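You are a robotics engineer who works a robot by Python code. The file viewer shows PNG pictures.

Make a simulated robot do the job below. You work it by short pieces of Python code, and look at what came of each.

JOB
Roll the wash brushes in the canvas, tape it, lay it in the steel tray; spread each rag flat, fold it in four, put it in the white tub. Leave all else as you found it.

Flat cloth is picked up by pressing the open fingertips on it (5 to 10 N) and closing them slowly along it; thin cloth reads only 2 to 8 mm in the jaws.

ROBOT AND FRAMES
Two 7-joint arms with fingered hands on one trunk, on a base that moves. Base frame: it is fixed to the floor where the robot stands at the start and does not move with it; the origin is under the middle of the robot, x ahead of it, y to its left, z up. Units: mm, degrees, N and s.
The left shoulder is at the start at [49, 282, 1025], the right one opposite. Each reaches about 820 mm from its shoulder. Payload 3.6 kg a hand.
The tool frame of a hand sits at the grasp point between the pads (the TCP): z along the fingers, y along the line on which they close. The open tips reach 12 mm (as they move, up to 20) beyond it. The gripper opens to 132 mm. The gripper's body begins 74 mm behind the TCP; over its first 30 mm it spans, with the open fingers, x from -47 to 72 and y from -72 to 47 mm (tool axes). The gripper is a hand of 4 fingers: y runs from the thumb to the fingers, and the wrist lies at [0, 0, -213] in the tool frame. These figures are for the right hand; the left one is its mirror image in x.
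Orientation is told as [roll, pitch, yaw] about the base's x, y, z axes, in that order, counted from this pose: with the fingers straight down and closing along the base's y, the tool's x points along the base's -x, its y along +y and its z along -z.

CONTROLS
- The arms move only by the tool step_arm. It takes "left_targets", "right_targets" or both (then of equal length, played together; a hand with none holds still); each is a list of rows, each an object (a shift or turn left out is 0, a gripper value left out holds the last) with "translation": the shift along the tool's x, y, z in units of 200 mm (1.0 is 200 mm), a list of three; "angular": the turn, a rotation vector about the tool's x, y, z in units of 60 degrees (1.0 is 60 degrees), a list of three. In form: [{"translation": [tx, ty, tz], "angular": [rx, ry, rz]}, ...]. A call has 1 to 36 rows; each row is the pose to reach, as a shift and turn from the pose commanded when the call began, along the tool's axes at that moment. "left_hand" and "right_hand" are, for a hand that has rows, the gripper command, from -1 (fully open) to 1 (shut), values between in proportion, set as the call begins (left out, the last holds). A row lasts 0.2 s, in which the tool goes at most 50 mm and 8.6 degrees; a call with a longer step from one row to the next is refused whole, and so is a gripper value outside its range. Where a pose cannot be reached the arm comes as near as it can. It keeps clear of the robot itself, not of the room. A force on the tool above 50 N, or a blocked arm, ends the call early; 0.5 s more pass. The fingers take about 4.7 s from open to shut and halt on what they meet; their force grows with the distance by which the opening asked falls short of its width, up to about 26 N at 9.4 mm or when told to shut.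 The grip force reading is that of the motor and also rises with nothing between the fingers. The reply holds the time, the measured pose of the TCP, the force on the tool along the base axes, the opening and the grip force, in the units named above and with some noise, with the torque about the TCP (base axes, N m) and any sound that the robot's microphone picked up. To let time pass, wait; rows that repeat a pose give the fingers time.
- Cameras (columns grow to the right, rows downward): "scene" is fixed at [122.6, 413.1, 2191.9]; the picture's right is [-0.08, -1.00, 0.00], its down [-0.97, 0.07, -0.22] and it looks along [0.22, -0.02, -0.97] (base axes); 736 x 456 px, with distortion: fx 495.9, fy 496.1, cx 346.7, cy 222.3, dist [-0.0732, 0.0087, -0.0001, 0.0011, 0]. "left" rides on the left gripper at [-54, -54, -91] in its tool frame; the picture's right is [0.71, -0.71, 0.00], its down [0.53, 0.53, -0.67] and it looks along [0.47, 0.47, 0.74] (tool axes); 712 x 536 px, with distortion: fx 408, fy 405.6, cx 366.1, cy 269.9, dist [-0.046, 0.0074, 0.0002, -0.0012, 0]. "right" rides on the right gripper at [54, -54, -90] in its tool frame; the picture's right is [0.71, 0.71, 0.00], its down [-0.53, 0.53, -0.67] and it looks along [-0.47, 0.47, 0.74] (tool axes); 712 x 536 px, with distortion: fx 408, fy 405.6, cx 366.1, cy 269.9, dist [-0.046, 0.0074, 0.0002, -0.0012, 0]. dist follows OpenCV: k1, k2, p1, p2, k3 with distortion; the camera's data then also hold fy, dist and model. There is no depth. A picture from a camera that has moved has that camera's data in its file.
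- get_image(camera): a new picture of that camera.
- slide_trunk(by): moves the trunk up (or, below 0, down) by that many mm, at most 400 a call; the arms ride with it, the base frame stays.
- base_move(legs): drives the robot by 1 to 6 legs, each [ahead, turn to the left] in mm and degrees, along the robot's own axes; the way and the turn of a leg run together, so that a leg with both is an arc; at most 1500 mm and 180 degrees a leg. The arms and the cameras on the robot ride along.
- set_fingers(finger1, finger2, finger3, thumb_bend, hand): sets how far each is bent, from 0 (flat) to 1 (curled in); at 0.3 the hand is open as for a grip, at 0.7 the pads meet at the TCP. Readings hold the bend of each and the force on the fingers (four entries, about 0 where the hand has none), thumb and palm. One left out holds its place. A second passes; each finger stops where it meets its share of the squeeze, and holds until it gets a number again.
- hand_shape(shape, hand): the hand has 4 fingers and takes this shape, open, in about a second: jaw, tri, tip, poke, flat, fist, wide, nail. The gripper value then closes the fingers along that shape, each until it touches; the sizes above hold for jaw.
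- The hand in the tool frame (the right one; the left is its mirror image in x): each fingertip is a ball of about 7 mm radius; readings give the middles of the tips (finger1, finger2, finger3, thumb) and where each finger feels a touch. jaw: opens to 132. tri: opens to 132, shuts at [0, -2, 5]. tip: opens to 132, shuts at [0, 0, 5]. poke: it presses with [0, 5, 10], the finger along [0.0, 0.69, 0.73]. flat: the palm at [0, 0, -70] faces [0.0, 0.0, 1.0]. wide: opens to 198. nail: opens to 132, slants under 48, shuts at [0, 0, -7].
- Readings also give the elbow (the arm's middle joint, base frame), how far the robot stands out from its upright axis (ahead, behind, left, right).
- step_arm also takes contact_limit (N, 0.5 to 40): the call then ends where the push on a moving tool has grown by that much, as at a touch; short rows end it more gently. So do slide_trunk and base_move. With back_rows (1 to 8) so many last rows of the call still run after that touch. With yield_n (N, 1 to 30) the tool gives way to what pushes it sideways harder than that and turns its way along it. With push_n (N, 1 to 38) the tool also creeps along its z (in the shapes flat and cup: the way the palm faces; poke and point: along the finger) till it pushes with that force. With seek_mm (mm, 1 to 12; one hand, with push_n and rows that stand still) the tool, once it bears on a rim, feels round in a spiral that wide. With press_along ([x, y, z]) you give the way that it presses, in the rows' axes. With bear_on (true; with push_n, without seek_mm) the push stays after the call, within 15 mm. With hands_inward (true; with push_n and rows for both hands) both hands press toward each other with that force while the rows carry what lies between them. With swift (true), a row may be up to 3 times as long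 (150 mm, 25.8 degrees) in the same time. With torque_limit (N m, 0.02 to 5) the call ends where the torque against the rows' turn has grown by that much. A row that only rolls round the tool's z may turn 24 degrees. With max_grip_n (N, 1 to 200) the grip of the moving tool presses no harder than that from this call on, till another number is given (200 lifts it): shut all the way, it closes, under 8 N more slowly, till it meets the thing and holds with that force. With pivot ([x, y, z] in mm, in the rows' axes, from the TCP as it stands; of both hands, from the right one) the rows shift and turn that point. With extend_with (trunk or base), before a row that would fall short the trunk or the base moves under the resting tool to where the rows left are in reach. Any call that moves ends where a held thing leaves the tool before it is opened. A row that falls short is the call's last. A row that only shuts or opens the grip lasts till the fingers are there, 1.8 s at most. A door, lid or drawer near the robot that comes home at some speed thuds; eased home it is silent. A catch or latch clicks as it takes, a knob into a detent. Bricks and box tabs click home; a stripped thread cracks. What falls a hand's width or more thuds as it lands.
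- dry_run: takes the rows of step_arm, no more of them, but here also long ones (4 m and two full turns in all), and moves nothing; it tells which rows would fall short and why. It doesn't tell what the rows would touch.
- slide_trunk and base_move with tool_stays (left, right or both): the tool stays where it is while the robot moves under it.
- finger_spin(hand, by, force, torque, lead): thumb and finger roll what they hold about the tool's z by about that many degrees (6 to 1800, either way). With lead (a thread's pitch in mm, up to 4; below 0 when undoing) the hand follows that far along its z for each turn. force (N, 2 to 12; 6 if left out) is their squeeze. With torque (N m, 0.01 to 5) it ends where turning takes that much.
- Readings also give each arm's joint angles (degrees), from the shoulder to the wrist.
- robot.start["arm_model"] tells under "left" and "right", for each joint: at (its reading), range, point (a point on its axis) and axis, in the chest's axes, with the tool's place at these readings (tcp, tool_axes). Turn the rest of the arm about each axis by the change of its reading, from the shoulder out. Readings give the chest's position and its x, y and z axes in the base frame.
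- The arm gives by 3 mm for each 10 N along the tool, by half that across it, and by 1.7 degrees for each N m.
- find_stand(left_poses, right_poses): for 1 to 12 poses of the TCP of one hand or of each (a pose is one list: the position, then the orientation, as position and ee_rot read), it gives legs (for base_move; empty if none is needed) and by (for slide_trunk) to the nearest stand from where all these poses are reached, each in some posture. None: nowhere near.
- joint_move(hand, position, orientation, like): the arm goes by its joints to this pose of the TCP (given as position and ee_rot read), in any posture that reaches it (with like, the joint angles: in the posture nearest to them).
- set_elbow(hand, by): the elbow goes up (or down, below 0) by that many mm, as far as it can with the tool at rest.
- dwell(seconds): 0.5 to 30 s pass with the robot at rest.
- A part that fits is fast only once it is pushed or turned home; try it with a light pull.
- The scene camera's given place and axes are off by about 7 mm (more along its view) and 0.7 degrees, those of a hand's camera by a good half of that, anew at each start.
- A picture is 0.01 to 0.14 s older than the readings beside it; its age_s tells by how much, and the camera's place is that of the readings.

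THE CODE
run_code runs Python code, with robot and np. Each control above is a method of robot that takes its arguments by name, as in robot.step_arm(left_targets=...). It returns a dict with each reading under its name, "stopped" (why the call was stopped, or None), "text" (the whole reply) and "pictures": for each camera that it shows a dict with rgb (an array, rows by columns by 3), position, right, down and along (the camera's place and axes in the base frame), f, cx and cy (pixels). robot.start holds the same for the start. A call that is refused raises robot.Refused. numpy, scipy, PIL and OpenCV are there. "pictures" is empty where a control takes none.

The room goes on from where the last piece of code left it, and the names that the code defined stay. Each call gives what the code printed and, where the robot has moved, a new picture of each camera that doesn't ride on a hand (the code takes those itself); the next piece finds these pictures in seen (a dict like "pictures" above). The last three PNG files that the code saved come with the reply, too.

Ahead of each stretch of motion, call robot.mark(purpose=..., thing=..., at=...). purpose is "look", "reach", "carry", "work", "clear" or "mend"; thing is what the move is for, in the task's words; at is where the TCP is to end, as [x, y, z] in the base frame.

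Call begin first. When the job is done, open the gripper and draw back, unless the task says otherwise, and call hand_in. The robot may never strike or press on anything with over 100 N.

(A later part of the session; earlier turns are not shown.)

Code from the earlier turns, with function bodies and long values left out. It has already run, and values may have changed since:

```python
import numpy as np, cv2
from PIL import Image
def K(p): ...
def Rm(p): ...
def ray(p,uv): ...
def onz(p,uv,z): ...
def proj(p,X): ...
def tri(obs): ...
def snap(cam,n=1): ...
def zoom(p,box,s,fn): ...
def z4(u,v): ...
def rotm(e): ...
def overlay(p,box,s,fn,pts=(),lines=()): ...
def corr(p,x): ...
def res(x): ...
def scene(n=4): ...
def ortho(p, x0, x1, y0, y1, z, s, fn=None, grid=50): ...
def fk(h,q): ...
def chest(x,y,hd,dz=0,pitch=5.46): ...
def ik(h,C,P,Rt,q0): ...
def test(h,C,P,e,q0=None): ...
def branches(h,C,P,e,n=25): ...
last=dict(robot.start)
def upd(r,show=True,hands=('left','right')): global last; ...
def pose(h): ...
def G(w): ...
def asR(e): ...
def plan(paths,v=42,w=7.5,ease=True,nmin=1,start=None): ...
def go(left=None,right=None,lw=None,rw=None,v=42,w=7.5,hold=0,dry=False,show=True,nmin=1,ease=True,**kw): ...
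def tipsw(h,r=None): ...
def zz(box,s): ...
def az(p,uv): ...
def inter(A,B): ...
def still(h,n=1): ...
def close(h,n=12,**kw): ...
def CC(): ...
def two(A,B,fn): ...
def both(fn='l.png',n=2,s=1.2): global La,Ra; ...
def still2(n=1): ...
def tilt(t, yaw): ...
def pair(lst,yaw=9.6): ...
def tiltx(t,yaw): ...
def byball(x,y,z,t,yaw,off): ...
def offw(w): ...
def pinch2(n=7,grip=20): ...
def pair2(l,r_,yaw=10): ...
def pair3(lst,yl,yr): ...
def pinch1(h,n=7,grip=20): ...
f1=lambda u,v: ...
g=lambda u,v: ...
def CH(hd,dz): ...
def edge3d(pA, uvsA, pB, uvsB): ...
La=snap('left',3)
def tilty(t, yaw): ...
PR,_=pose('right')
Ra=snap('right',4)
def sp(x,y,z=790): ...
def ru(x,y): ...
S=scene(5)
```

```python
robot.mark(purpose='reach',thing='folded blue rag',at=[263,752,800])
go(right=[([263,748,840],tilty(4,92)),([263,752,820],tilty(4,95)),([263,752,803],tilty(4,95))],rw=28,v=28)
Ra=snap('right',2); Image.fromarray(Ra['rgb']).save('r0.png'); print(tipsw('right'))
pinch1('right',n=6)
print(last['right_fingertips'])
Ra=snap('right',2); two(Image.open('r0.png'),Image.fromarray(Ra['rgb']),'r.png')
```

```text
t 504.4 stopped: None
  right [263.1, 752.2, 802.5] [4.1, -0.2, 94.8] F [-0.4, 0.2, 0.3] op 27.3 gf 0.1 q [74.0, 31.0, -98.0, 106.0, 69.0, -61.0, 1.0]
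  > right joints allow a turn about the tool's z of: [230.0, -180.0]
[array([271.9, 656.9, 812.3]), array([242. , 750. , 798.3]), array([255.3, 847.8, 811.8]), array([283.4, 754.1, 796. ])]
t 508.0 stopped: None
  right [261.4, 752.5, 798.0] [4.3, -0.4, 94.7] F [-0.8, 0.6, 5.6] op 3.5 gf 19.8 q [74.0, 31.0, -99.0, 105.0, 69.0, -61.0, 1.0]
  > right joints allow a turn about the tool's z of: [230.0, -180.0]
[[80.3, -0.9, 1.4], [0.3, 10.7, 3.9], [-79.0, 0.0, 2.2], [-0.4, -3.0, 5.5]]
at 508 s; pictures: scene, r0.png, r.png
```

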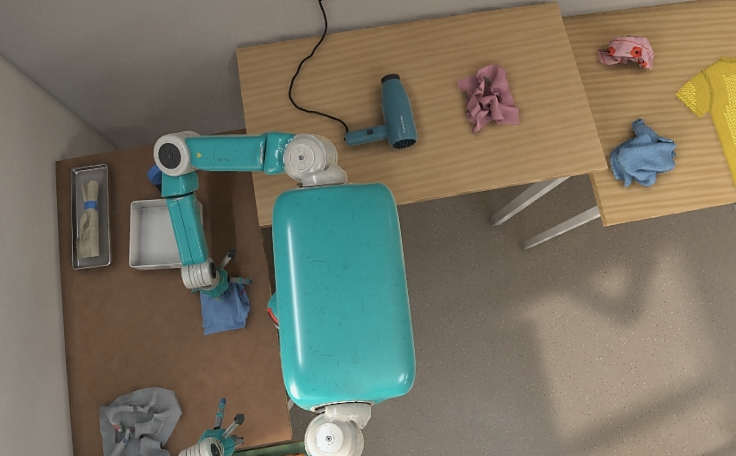

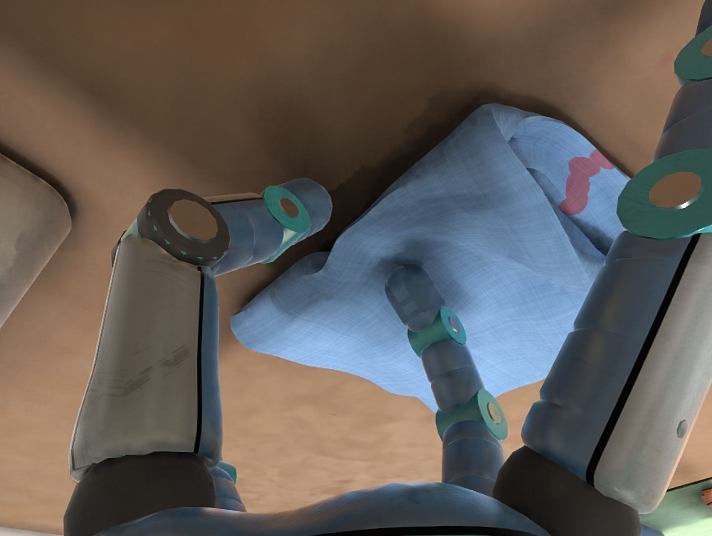

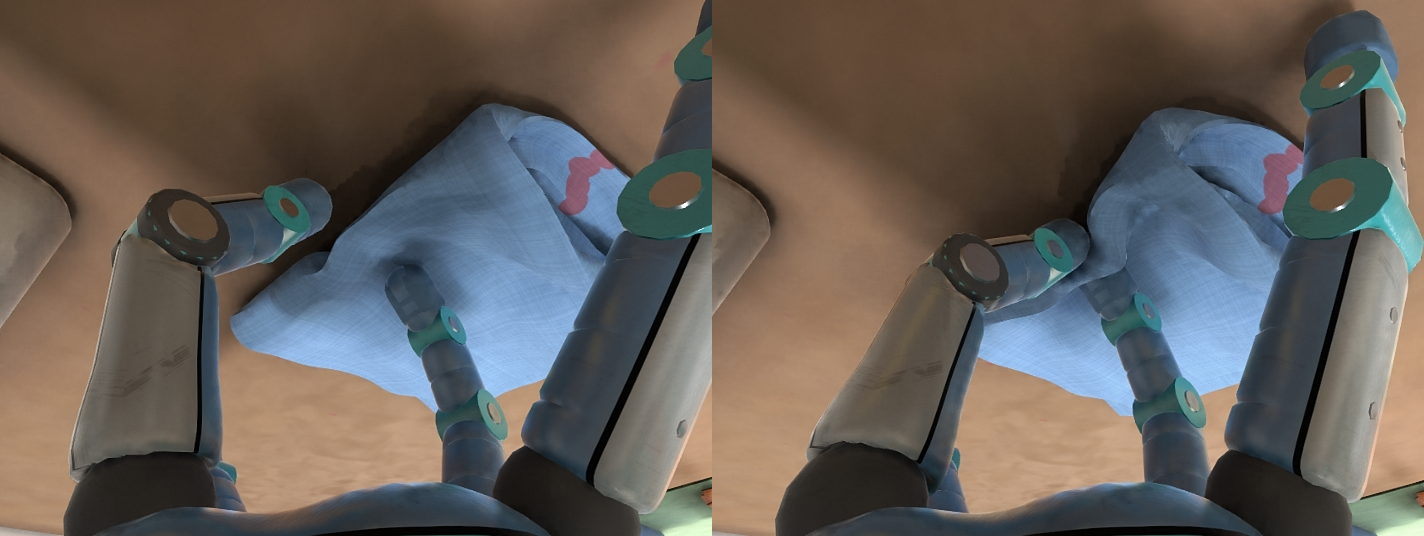

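```python
robot.mark(purpose='carry',thing='folded blue rag',at=[365,898,1020])
go(right=[([245,752,850],tilty(4,95)),([225,755,930],tilty(3,94)),([250,790,1000],tilty(2,92))],v=28)
Ra=snap('right',2); Image.fromarray(Ra['rgb']).resize((1068,804),Image.BICUBIC).save('r.png')
S=scene(3); ortho(S,100,560,660,1020,850,3,'o1.png',50)
```

```text
t 510.7 stopped: None
  right [250.1, 789.9, 997.3] [1.8, 0.0, 92.1] F [-0.2, 0.0, 0.0] op 3.1 gf 20.0 q [92.0, 38.0, -83.0, 109.0, 94.0, -78.0, -3.0]
  > right joints allow a turn about the tool's z of: [220.0, -170.0]
at 511 s; pictures: scene, r.png, o1.png
```

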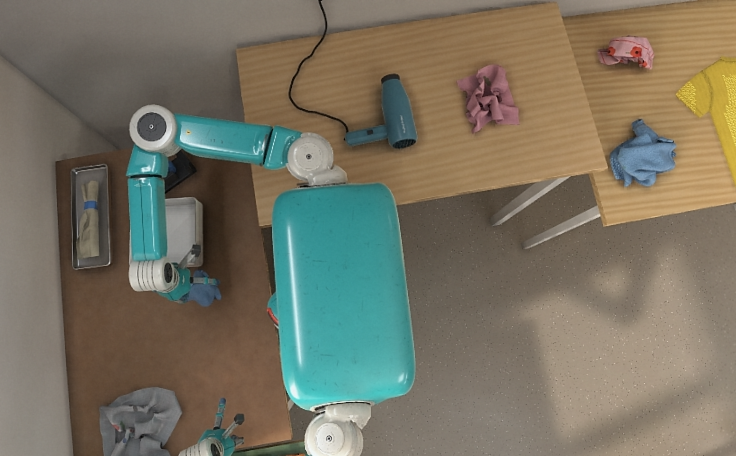

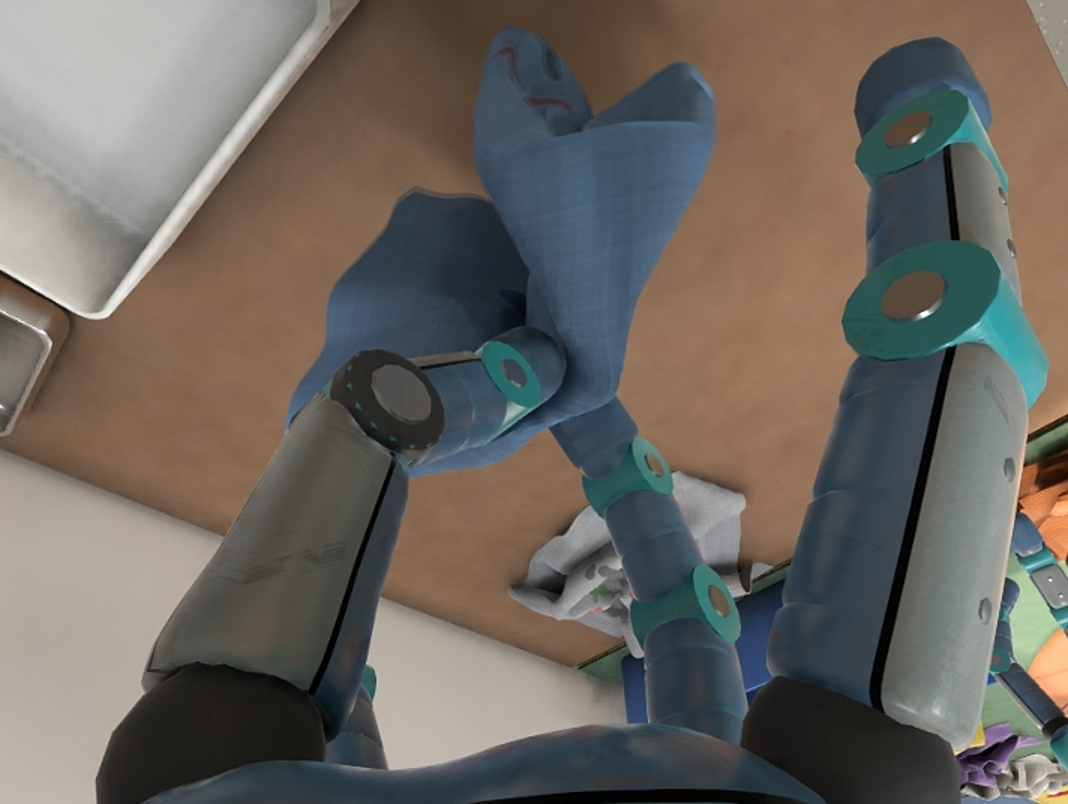

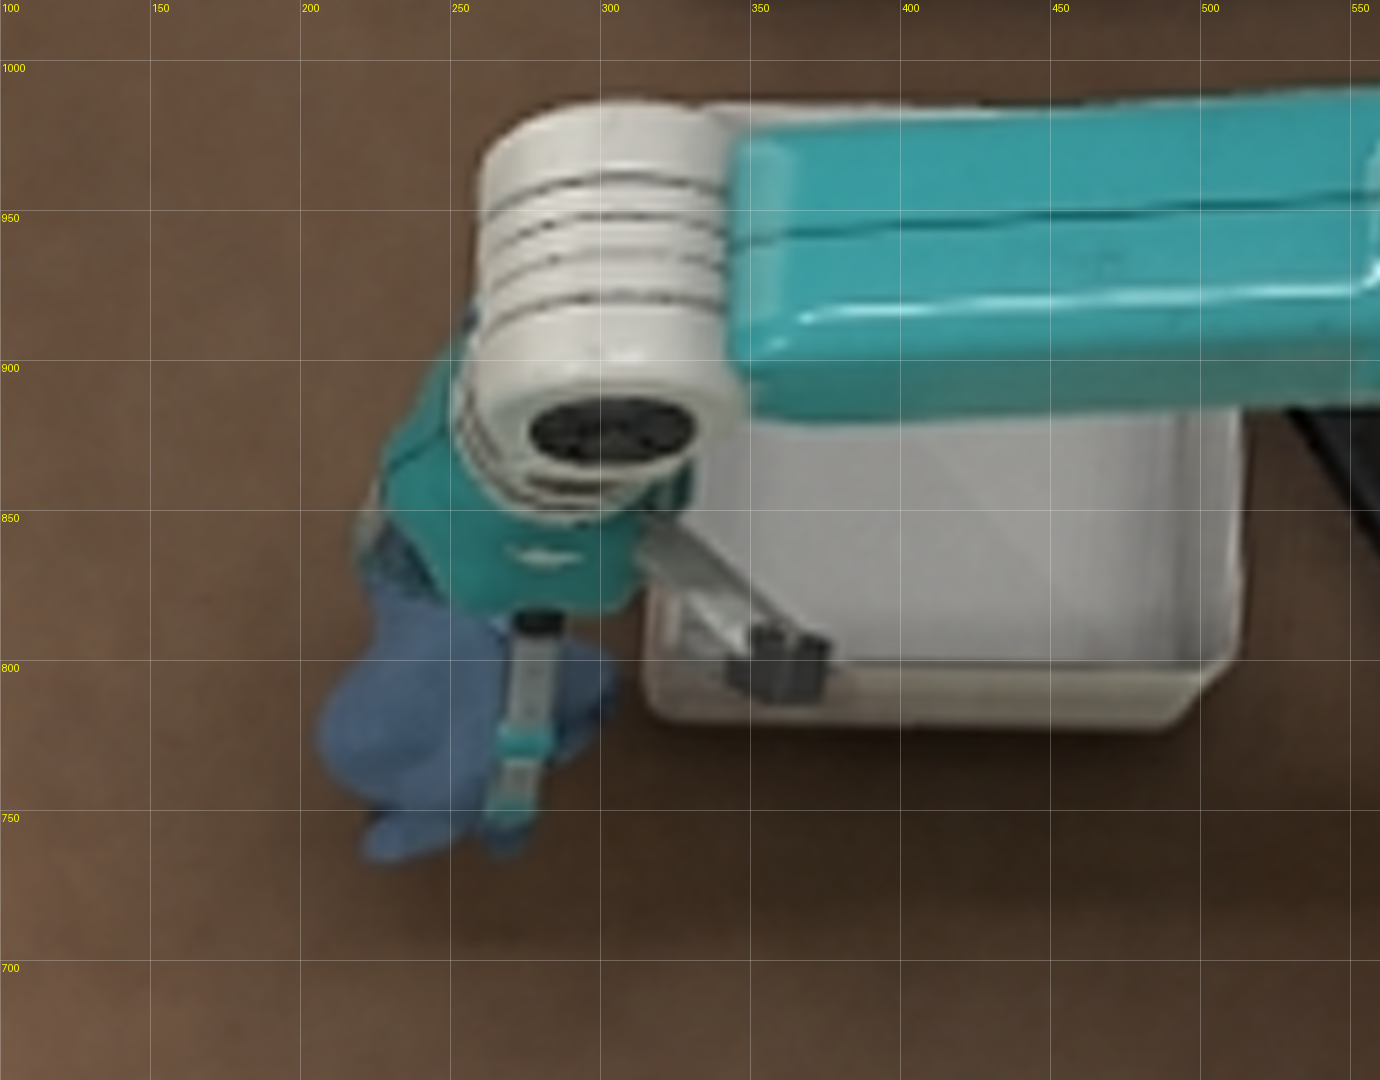

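```python
robot.mark(purpose='carry',thing='folded blue rag',at=[487,898,869])
go(right=[([280,885,985],tilty(3,89)),([325,898,972],tilty(6,89)),([370,898,945],tilty(10,89)),([410,898,912],tilty(15,89)),([450,898,883],tilty(20,89)),([487,898,869],tilty(22,89))],v=22)
Ra=snap('right',2); Image.fromarray(Ra['rgb']).resize((1068,804),Image.BICUBIC).save('r.png')
S=scene(3); ortho(S,280,580,760,1020,800,4,'o1.png',50)
```

```text
t 515.4 stopped: None
  right [486.9, 897.9, 868.6] [22.0, 0.1, 89.1] F [-0.2, 0.4, -0.7] op 2.8 gf 19.7 q [61.0, 64.0, -78.0, 86.0, 106.0, -57.0, -63.0]
  > right joints allow a turn about the tool's z of: [260.0, -110.0]
at 515 s; pictures: scene, r.png, o1.png
```

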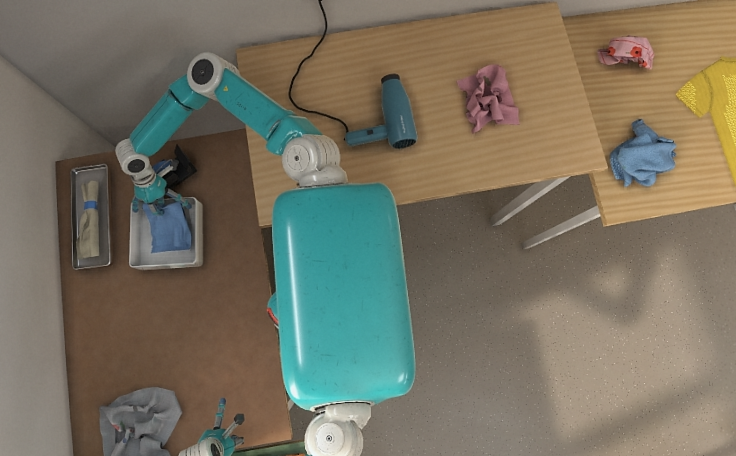

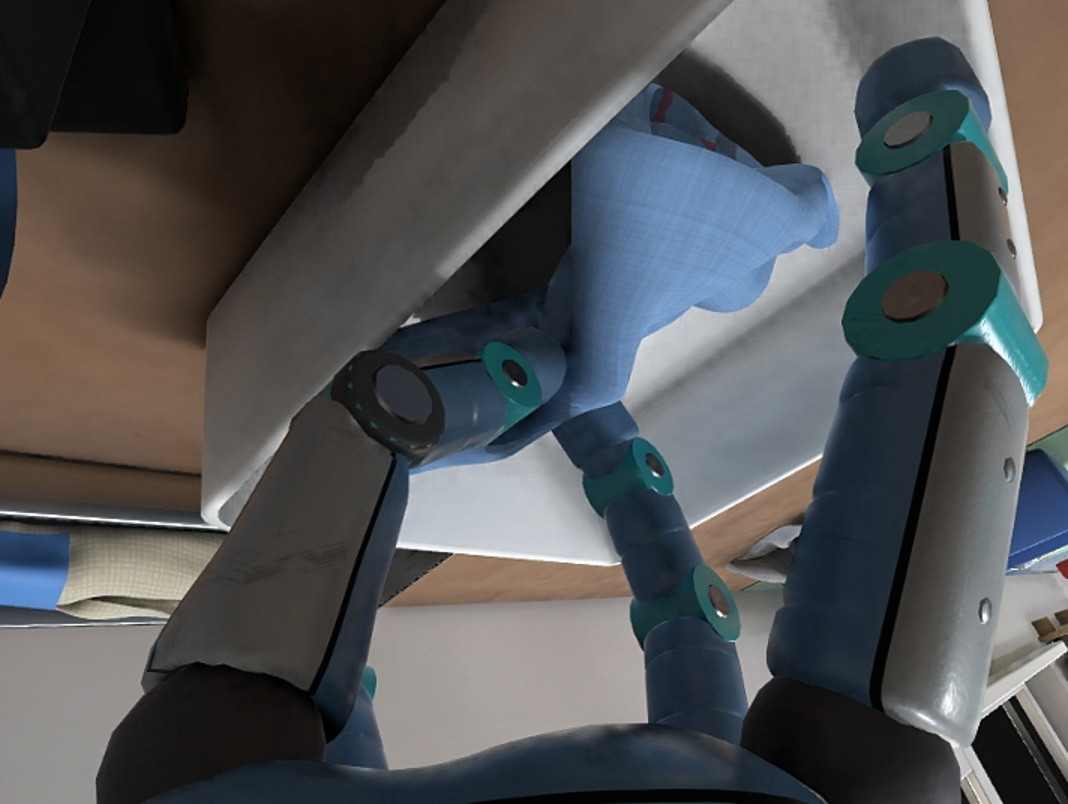

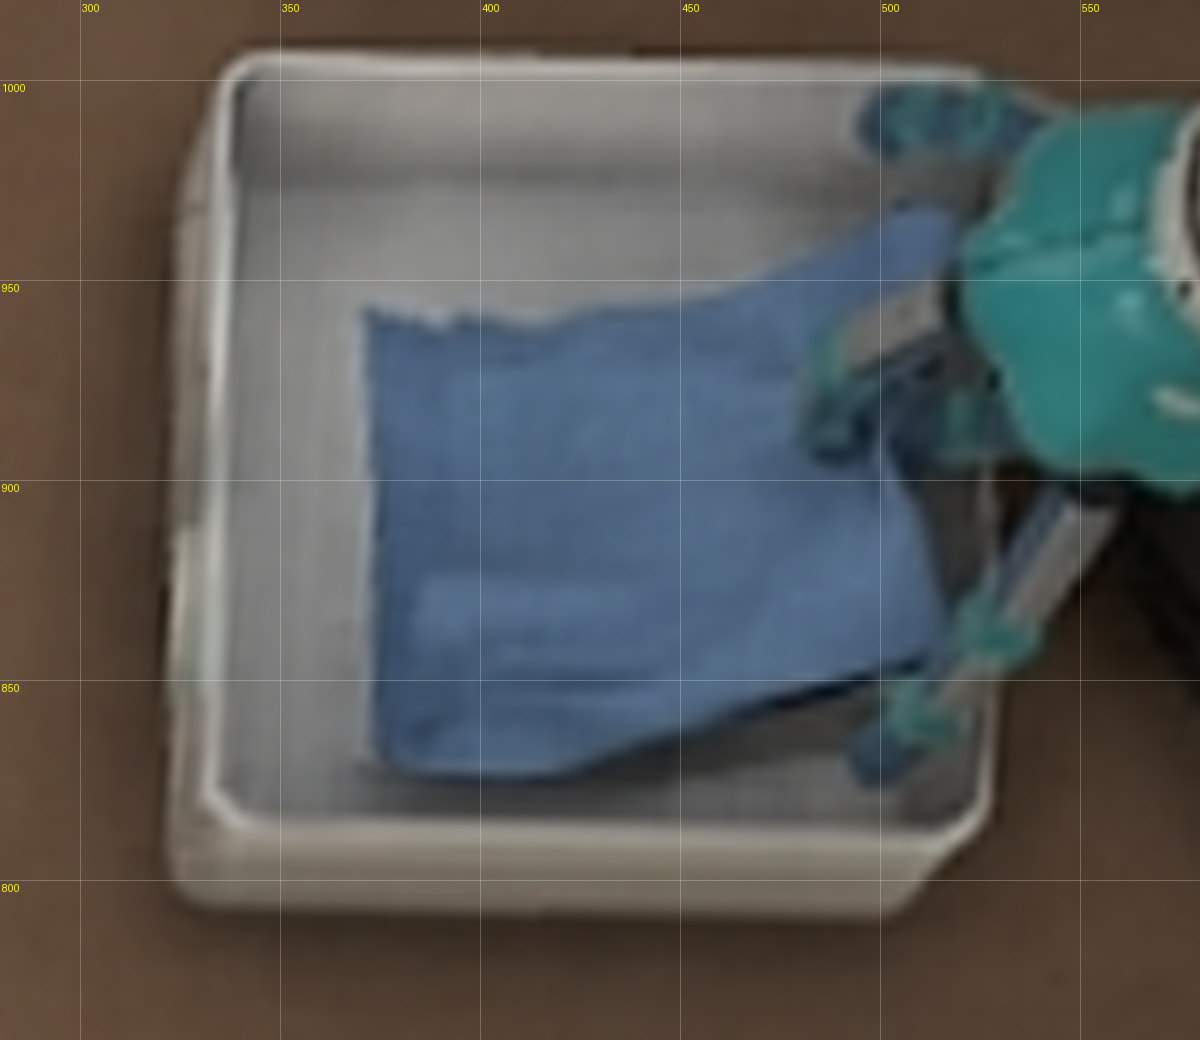

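```python
robot.mark(purpose='clear',thing='folded blue rag',at=[400,800,980])
go(right=[([479,898,872],tilty(18,89))])
go(right=[([470,898,876],tilty(16,89))],rw=22,nmin=4,ease=False)
Ra=snap('right',2); Image.fromarray(Ra['rgb']).resize((1068,804),Image.BICUBIC).save('r.png')
S=scene(3); ortho(S,280,580,760,1020,795,4,'o1.png',50)
```

```text
t 516.1 stopped: None
  right [478.1, 898.4, 872.3] [17.8, 0.8, 89.1] F [-0.1, 0.3, -0.8] op 2.8 gf 20.4 q [64.0, 63.0, -80.0, 87.0, 102.0, -59.0, -57.0]
  > right joints allow a turn about the tool's z of: [260.0, -110.0]
t 517.2 stopped: None
  right [469.8, 898.5, 875.8] [16.3, 0.1, 89.1] F [0.0, 0.3, -0.3] op 22.4 gf 0.1 q [66.0, 62.0, -80.0, 89.0, 100.0, -59.0, -53.0]
  > right joints allow a turn about the tool's z of: [230.0, -120.0]
at 517 s; pictures: scene, r.png, o1.png
```

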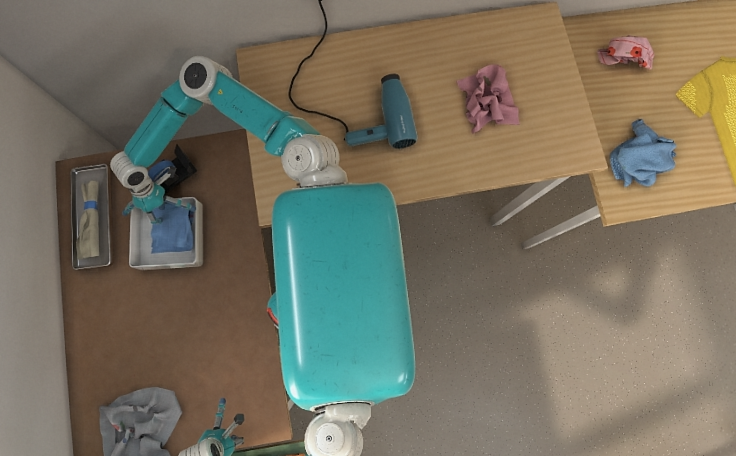

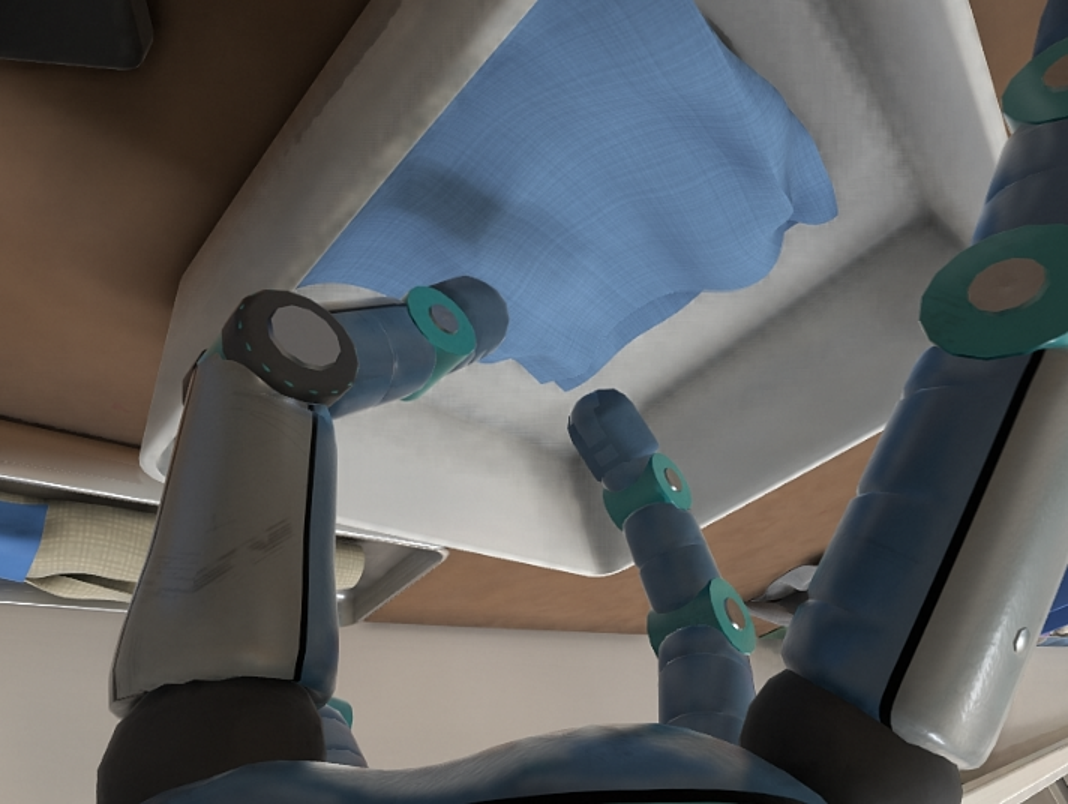

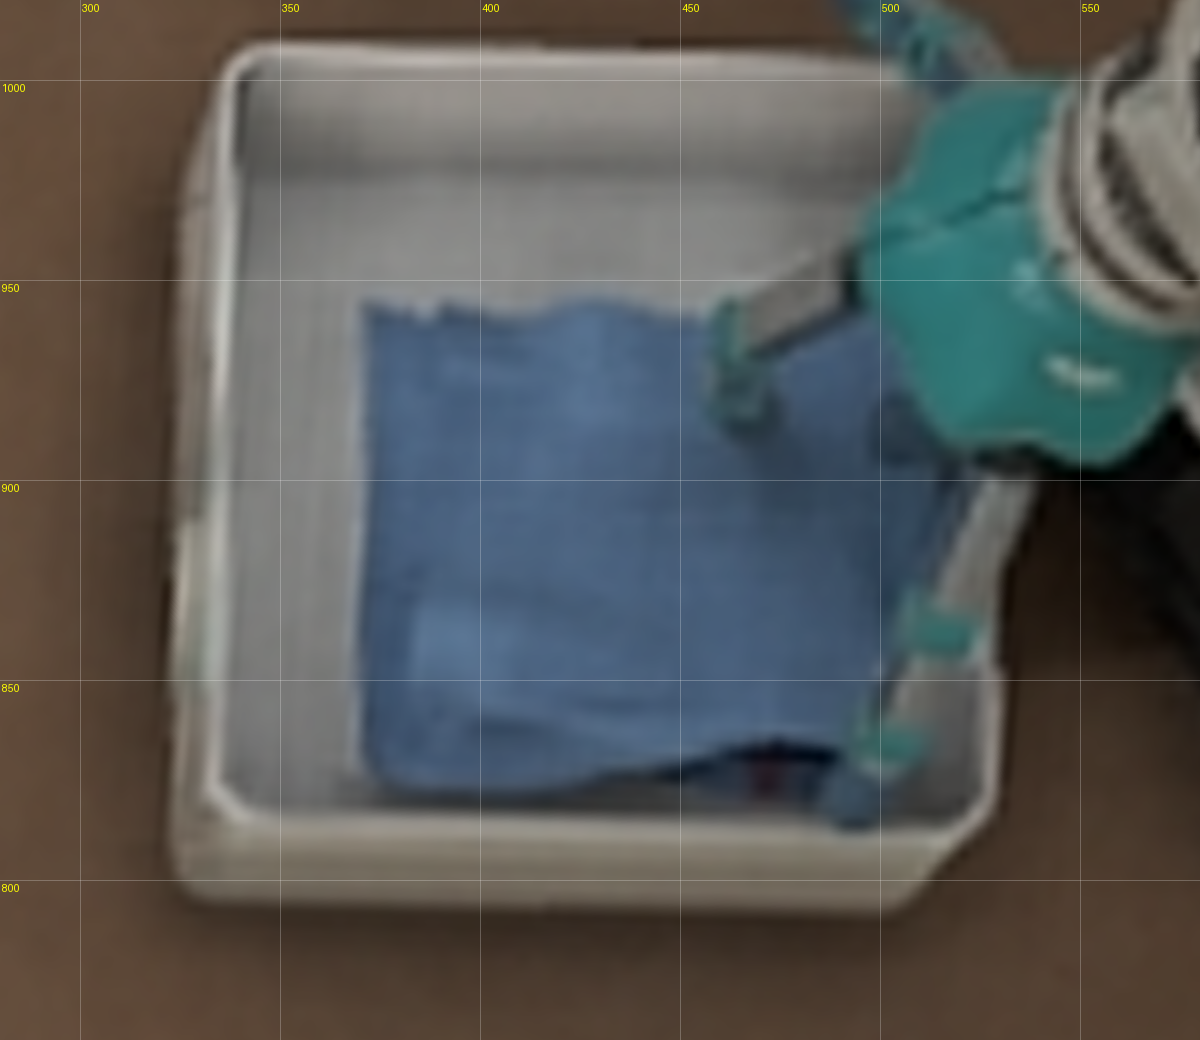

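```python
robot.mark(purpose='reach',thing='grey rag',at=[-70,860,880])
go(right=[([460,885,915],tilty(10,80)),([420,840,960],[0,0,55])],left=[([-105,770,902],[0,0,0]),([-75,850,890],[0,0,0])])
both('b.png',s=1.3)
S=scene(3); two(ortho(S,300,540,780,1020,797,3.5,None,20),ortho(Ra,300,540,780,1020,801,3.5,None,20),'o1.png')
two(ortho(S,-230,50,830,1130,785,3,None,20),ortho(La,-230,50,830,1130,785,3,None,20),'o2.png')
```

```text
t 519.1 stopped: None
  left [-74.8, 850.0, 891.1] [0.0, -0.1, -0.3] F [0.1, -0.5, 0.1] op 28.7 gf 0.1 q [83.0, 59.0, -99.0, 102.0, -90.0, 62.0, -122.0]
  right [420.0, 839.7, 959.7] [0.0, -0.4, 55.1] F [-0.3, 0.1, 0.2] op 21.3 gf 0.0 q [82.0, 61.0, -85.0, 110.0, 90.0, -75.0, 11.0]
  > left joints allow a turn about the tool's z of: [50.0, -290.0]
  > right joints allow a turn about the tool's z of: [160.0, -180.0]
at 519 s; pictures: scene, b.png, o1.png, o2.png
```

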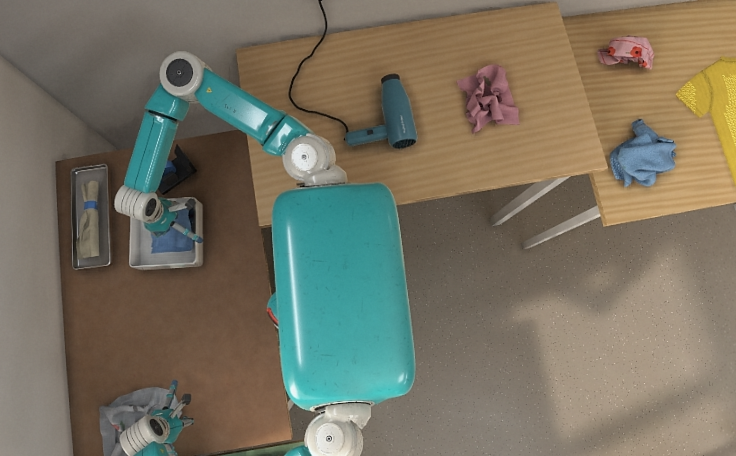

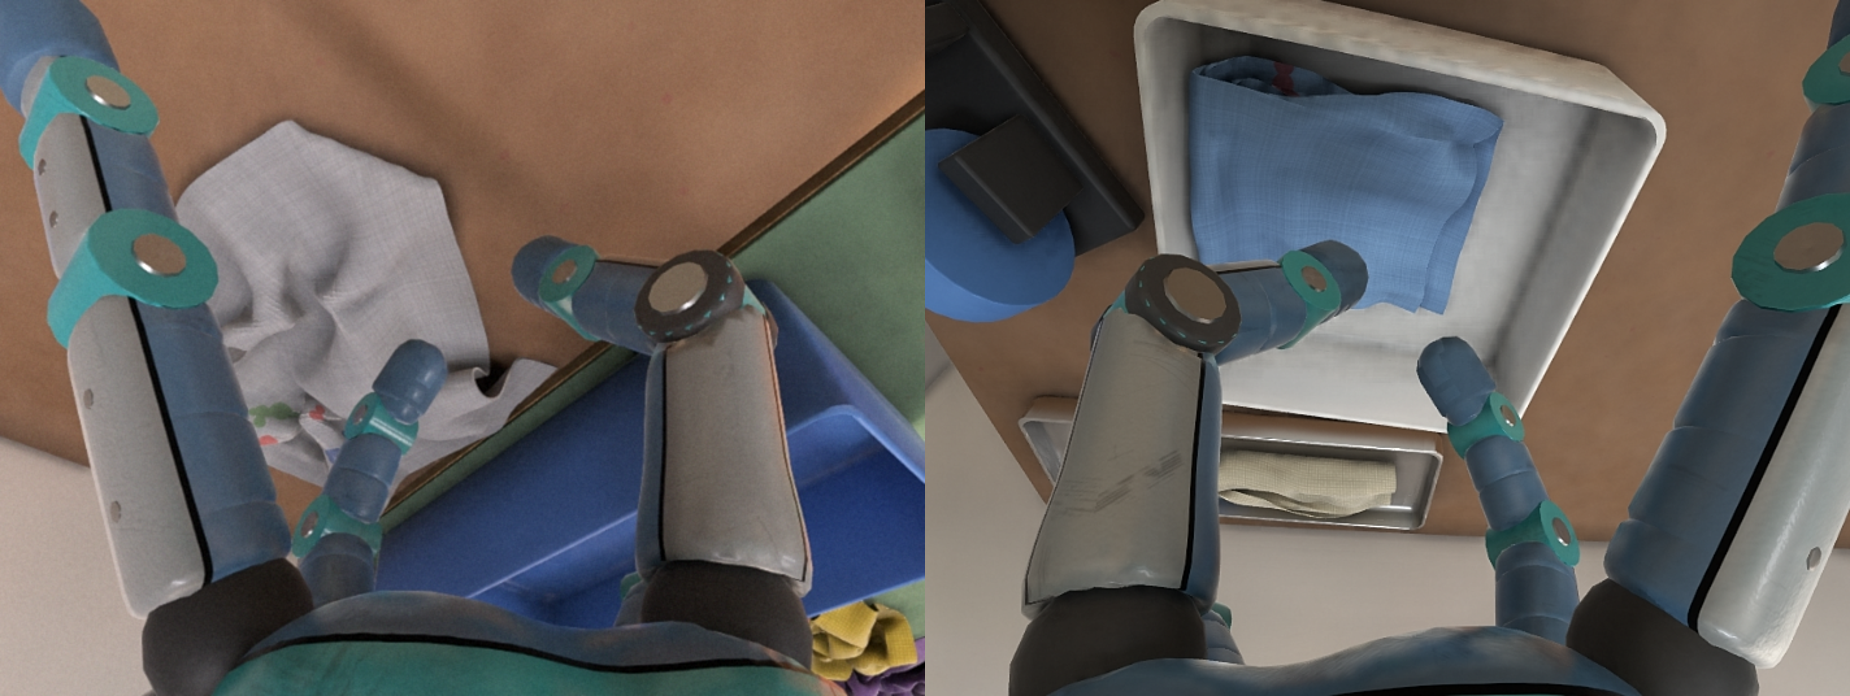

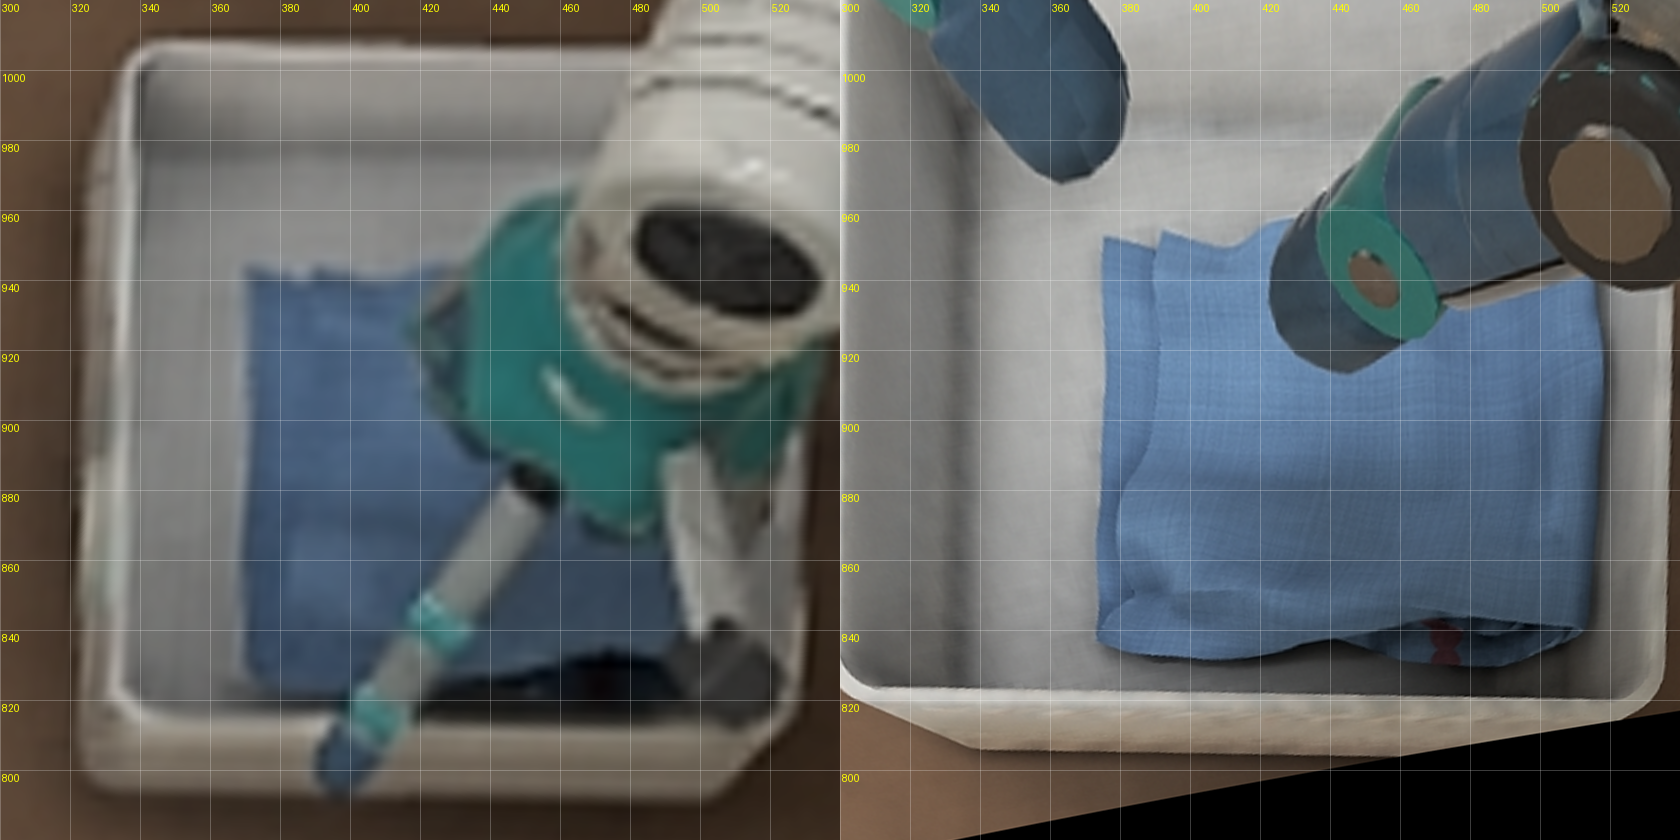

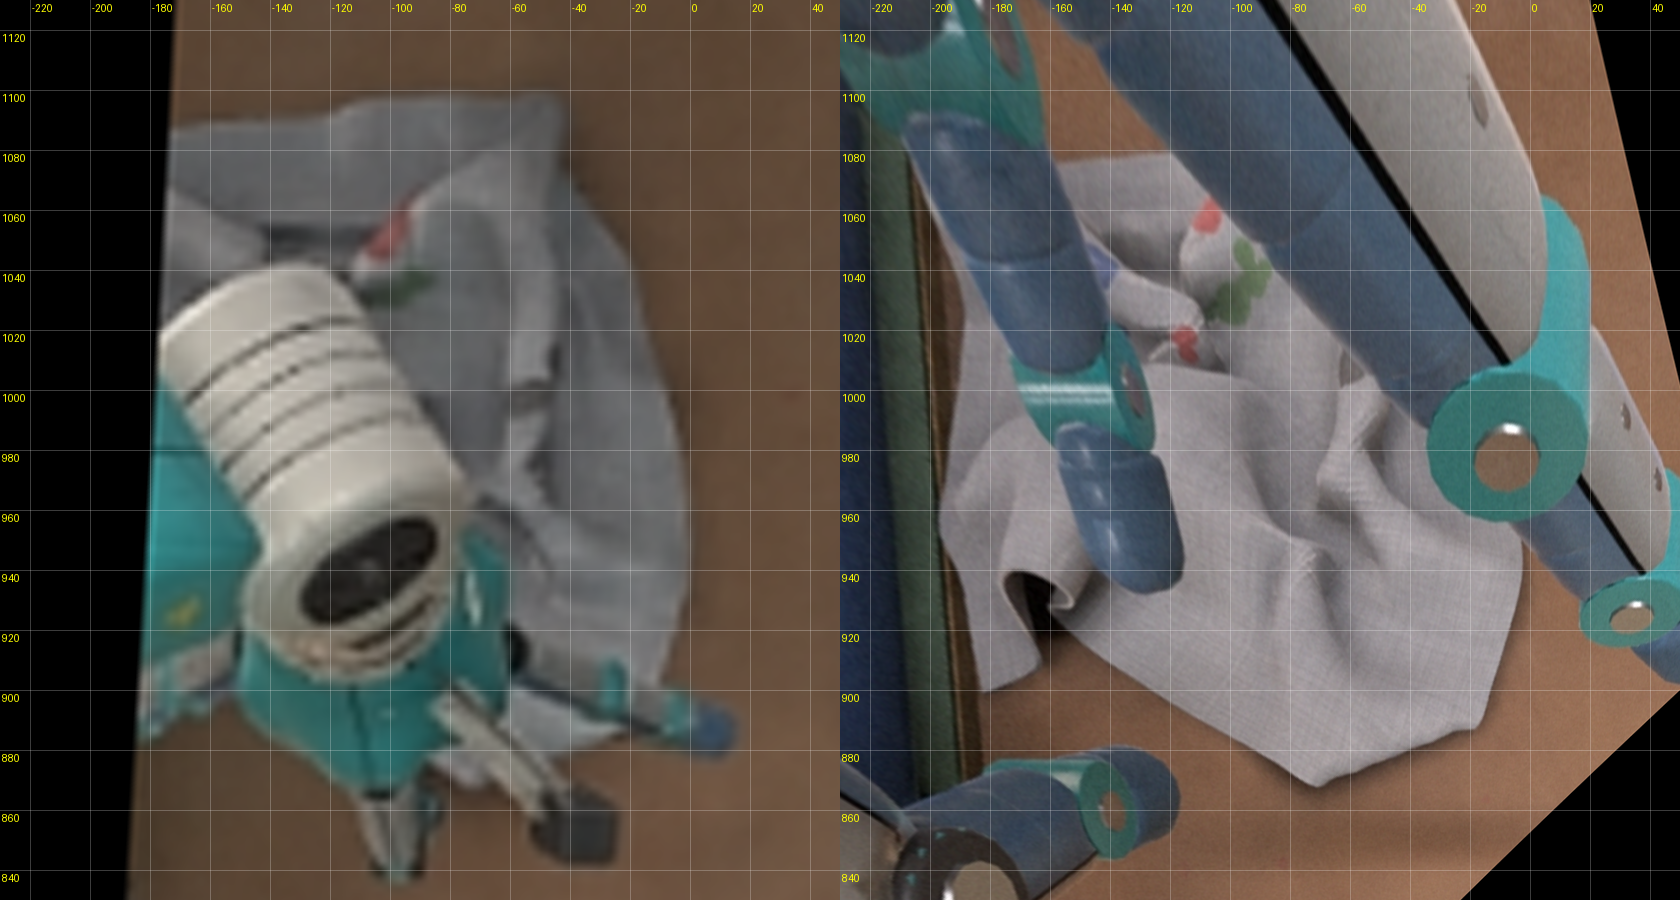

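```python
go(left=[([-48,925,830],[0,0,0]),([-48,925,795],[0,0,0]),([30,800,795],[0,0,0]),([125,668,795],[0,0,0])],dry=True)
robot.mark(purpose='reach',thing='grey rag',at=[-46,925,795])
go(left=[([-50,915,845],[0,0,0]),([-46,925,815],[0,0,0]),([-46,925,795],[0,0,0])],v=28)
upd(robot.step_arm(**still('left',4),push_n=3.5),hands=('left',))
La=snap('left',2); Image.fromarray(La['rgb']).resize((1068,804),Image.BICUBIC).save('l.png')
```

```text
rows 13 every row is in reach
left fingertips at the last pose, as now bent (base frame): [[217.0, 670.0, 798.0], [126.0, 691.0, 789.0], [32.0, 669.0, 802.0], [126.0, 649.0, 789.0]]
t 521.1 stopped: None
  left [-47.1, 925.7, 794.6] [0.0, 0.4, 0.3] F [0.0, -0.2, 0.1] op 28.7 gf 0.0 q [74.0, 38.0, -99.0, 69.0, -87.0, 58.0, -135.0]
  > left joints allow a turn about the tool's z of: [30.0, -310.0]
t 522.4 stopped: None
  left [-46.5, 925.3, 791.9] [-0.1, 0.4, 0.3] F [-0.4, -1.1, 3.9] op 27.3 gf 0.2 q [74.0, 38.0, -99.0, 68.0, -87.0, 58.0, -135.0]
  > left joints allow a turn about the tool's z of: [30.0, -310.0]
at 522 s; pictures: scene, l.png
```

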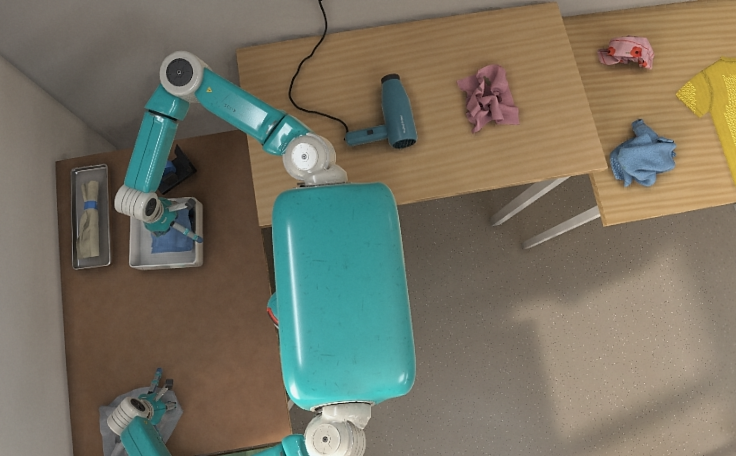

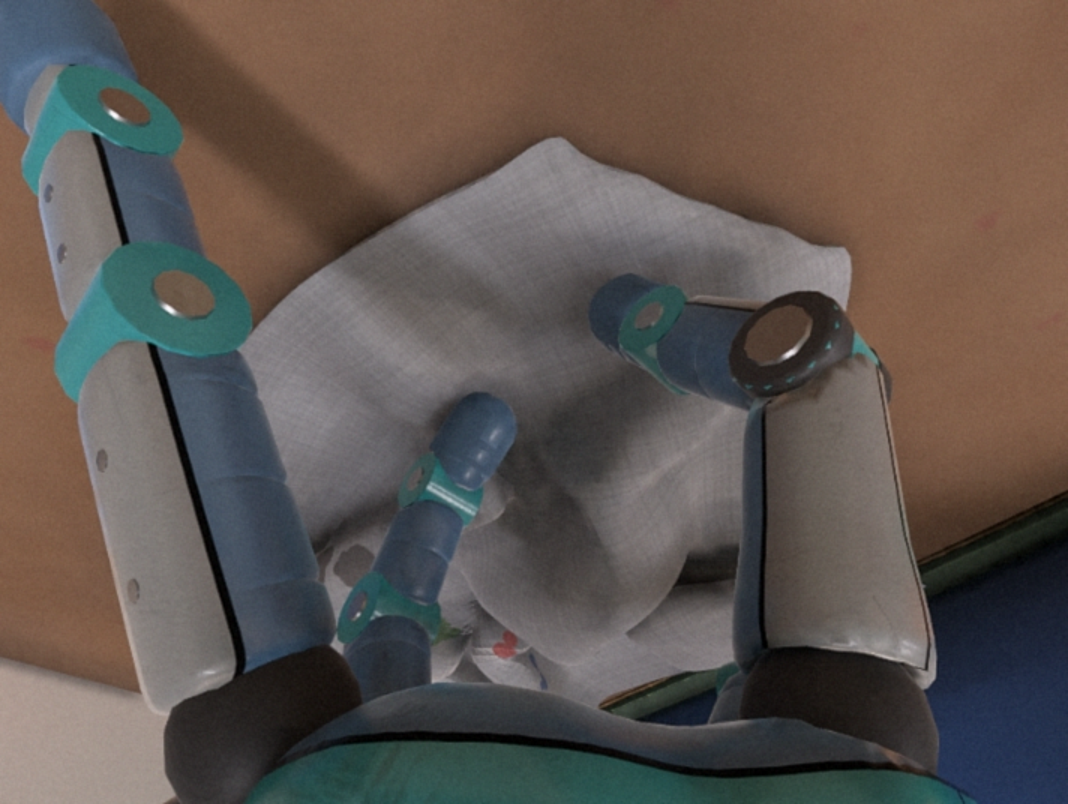

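```python
robot.mark(purpose='work',thing='grey rag (slide to the free area)',at=[125,675,792])
z=pose('left')[0][2]
go(left=[([30,805,z],[0,0,2]),([125,675,z],[0,0,4])],v=24,push_n=3.5)
S=scene(3); ortho(S,-160,300,580,1000,785,3,'o1.png',50)
La=snap('left',2); Image.fromarray(La['rgb']).resize((1068,804),Image.BICUBIC).save('l.png')
```

```text
t 525.7 stopped: None
  left [124.6, 675.8, 794.8] [0.0, 0.0, 3.8] F [-0.3, 0.6, 4.8] op 26.6 gf 0.1 q [74.0, 24.0, -103.0, 113.0, -117.0, 67.0, -66.0]
  > left joints allow a turn about the tool's z of: [130.0, -290.0]
at 526 s; pictures: scene, o1.png, l.png
```

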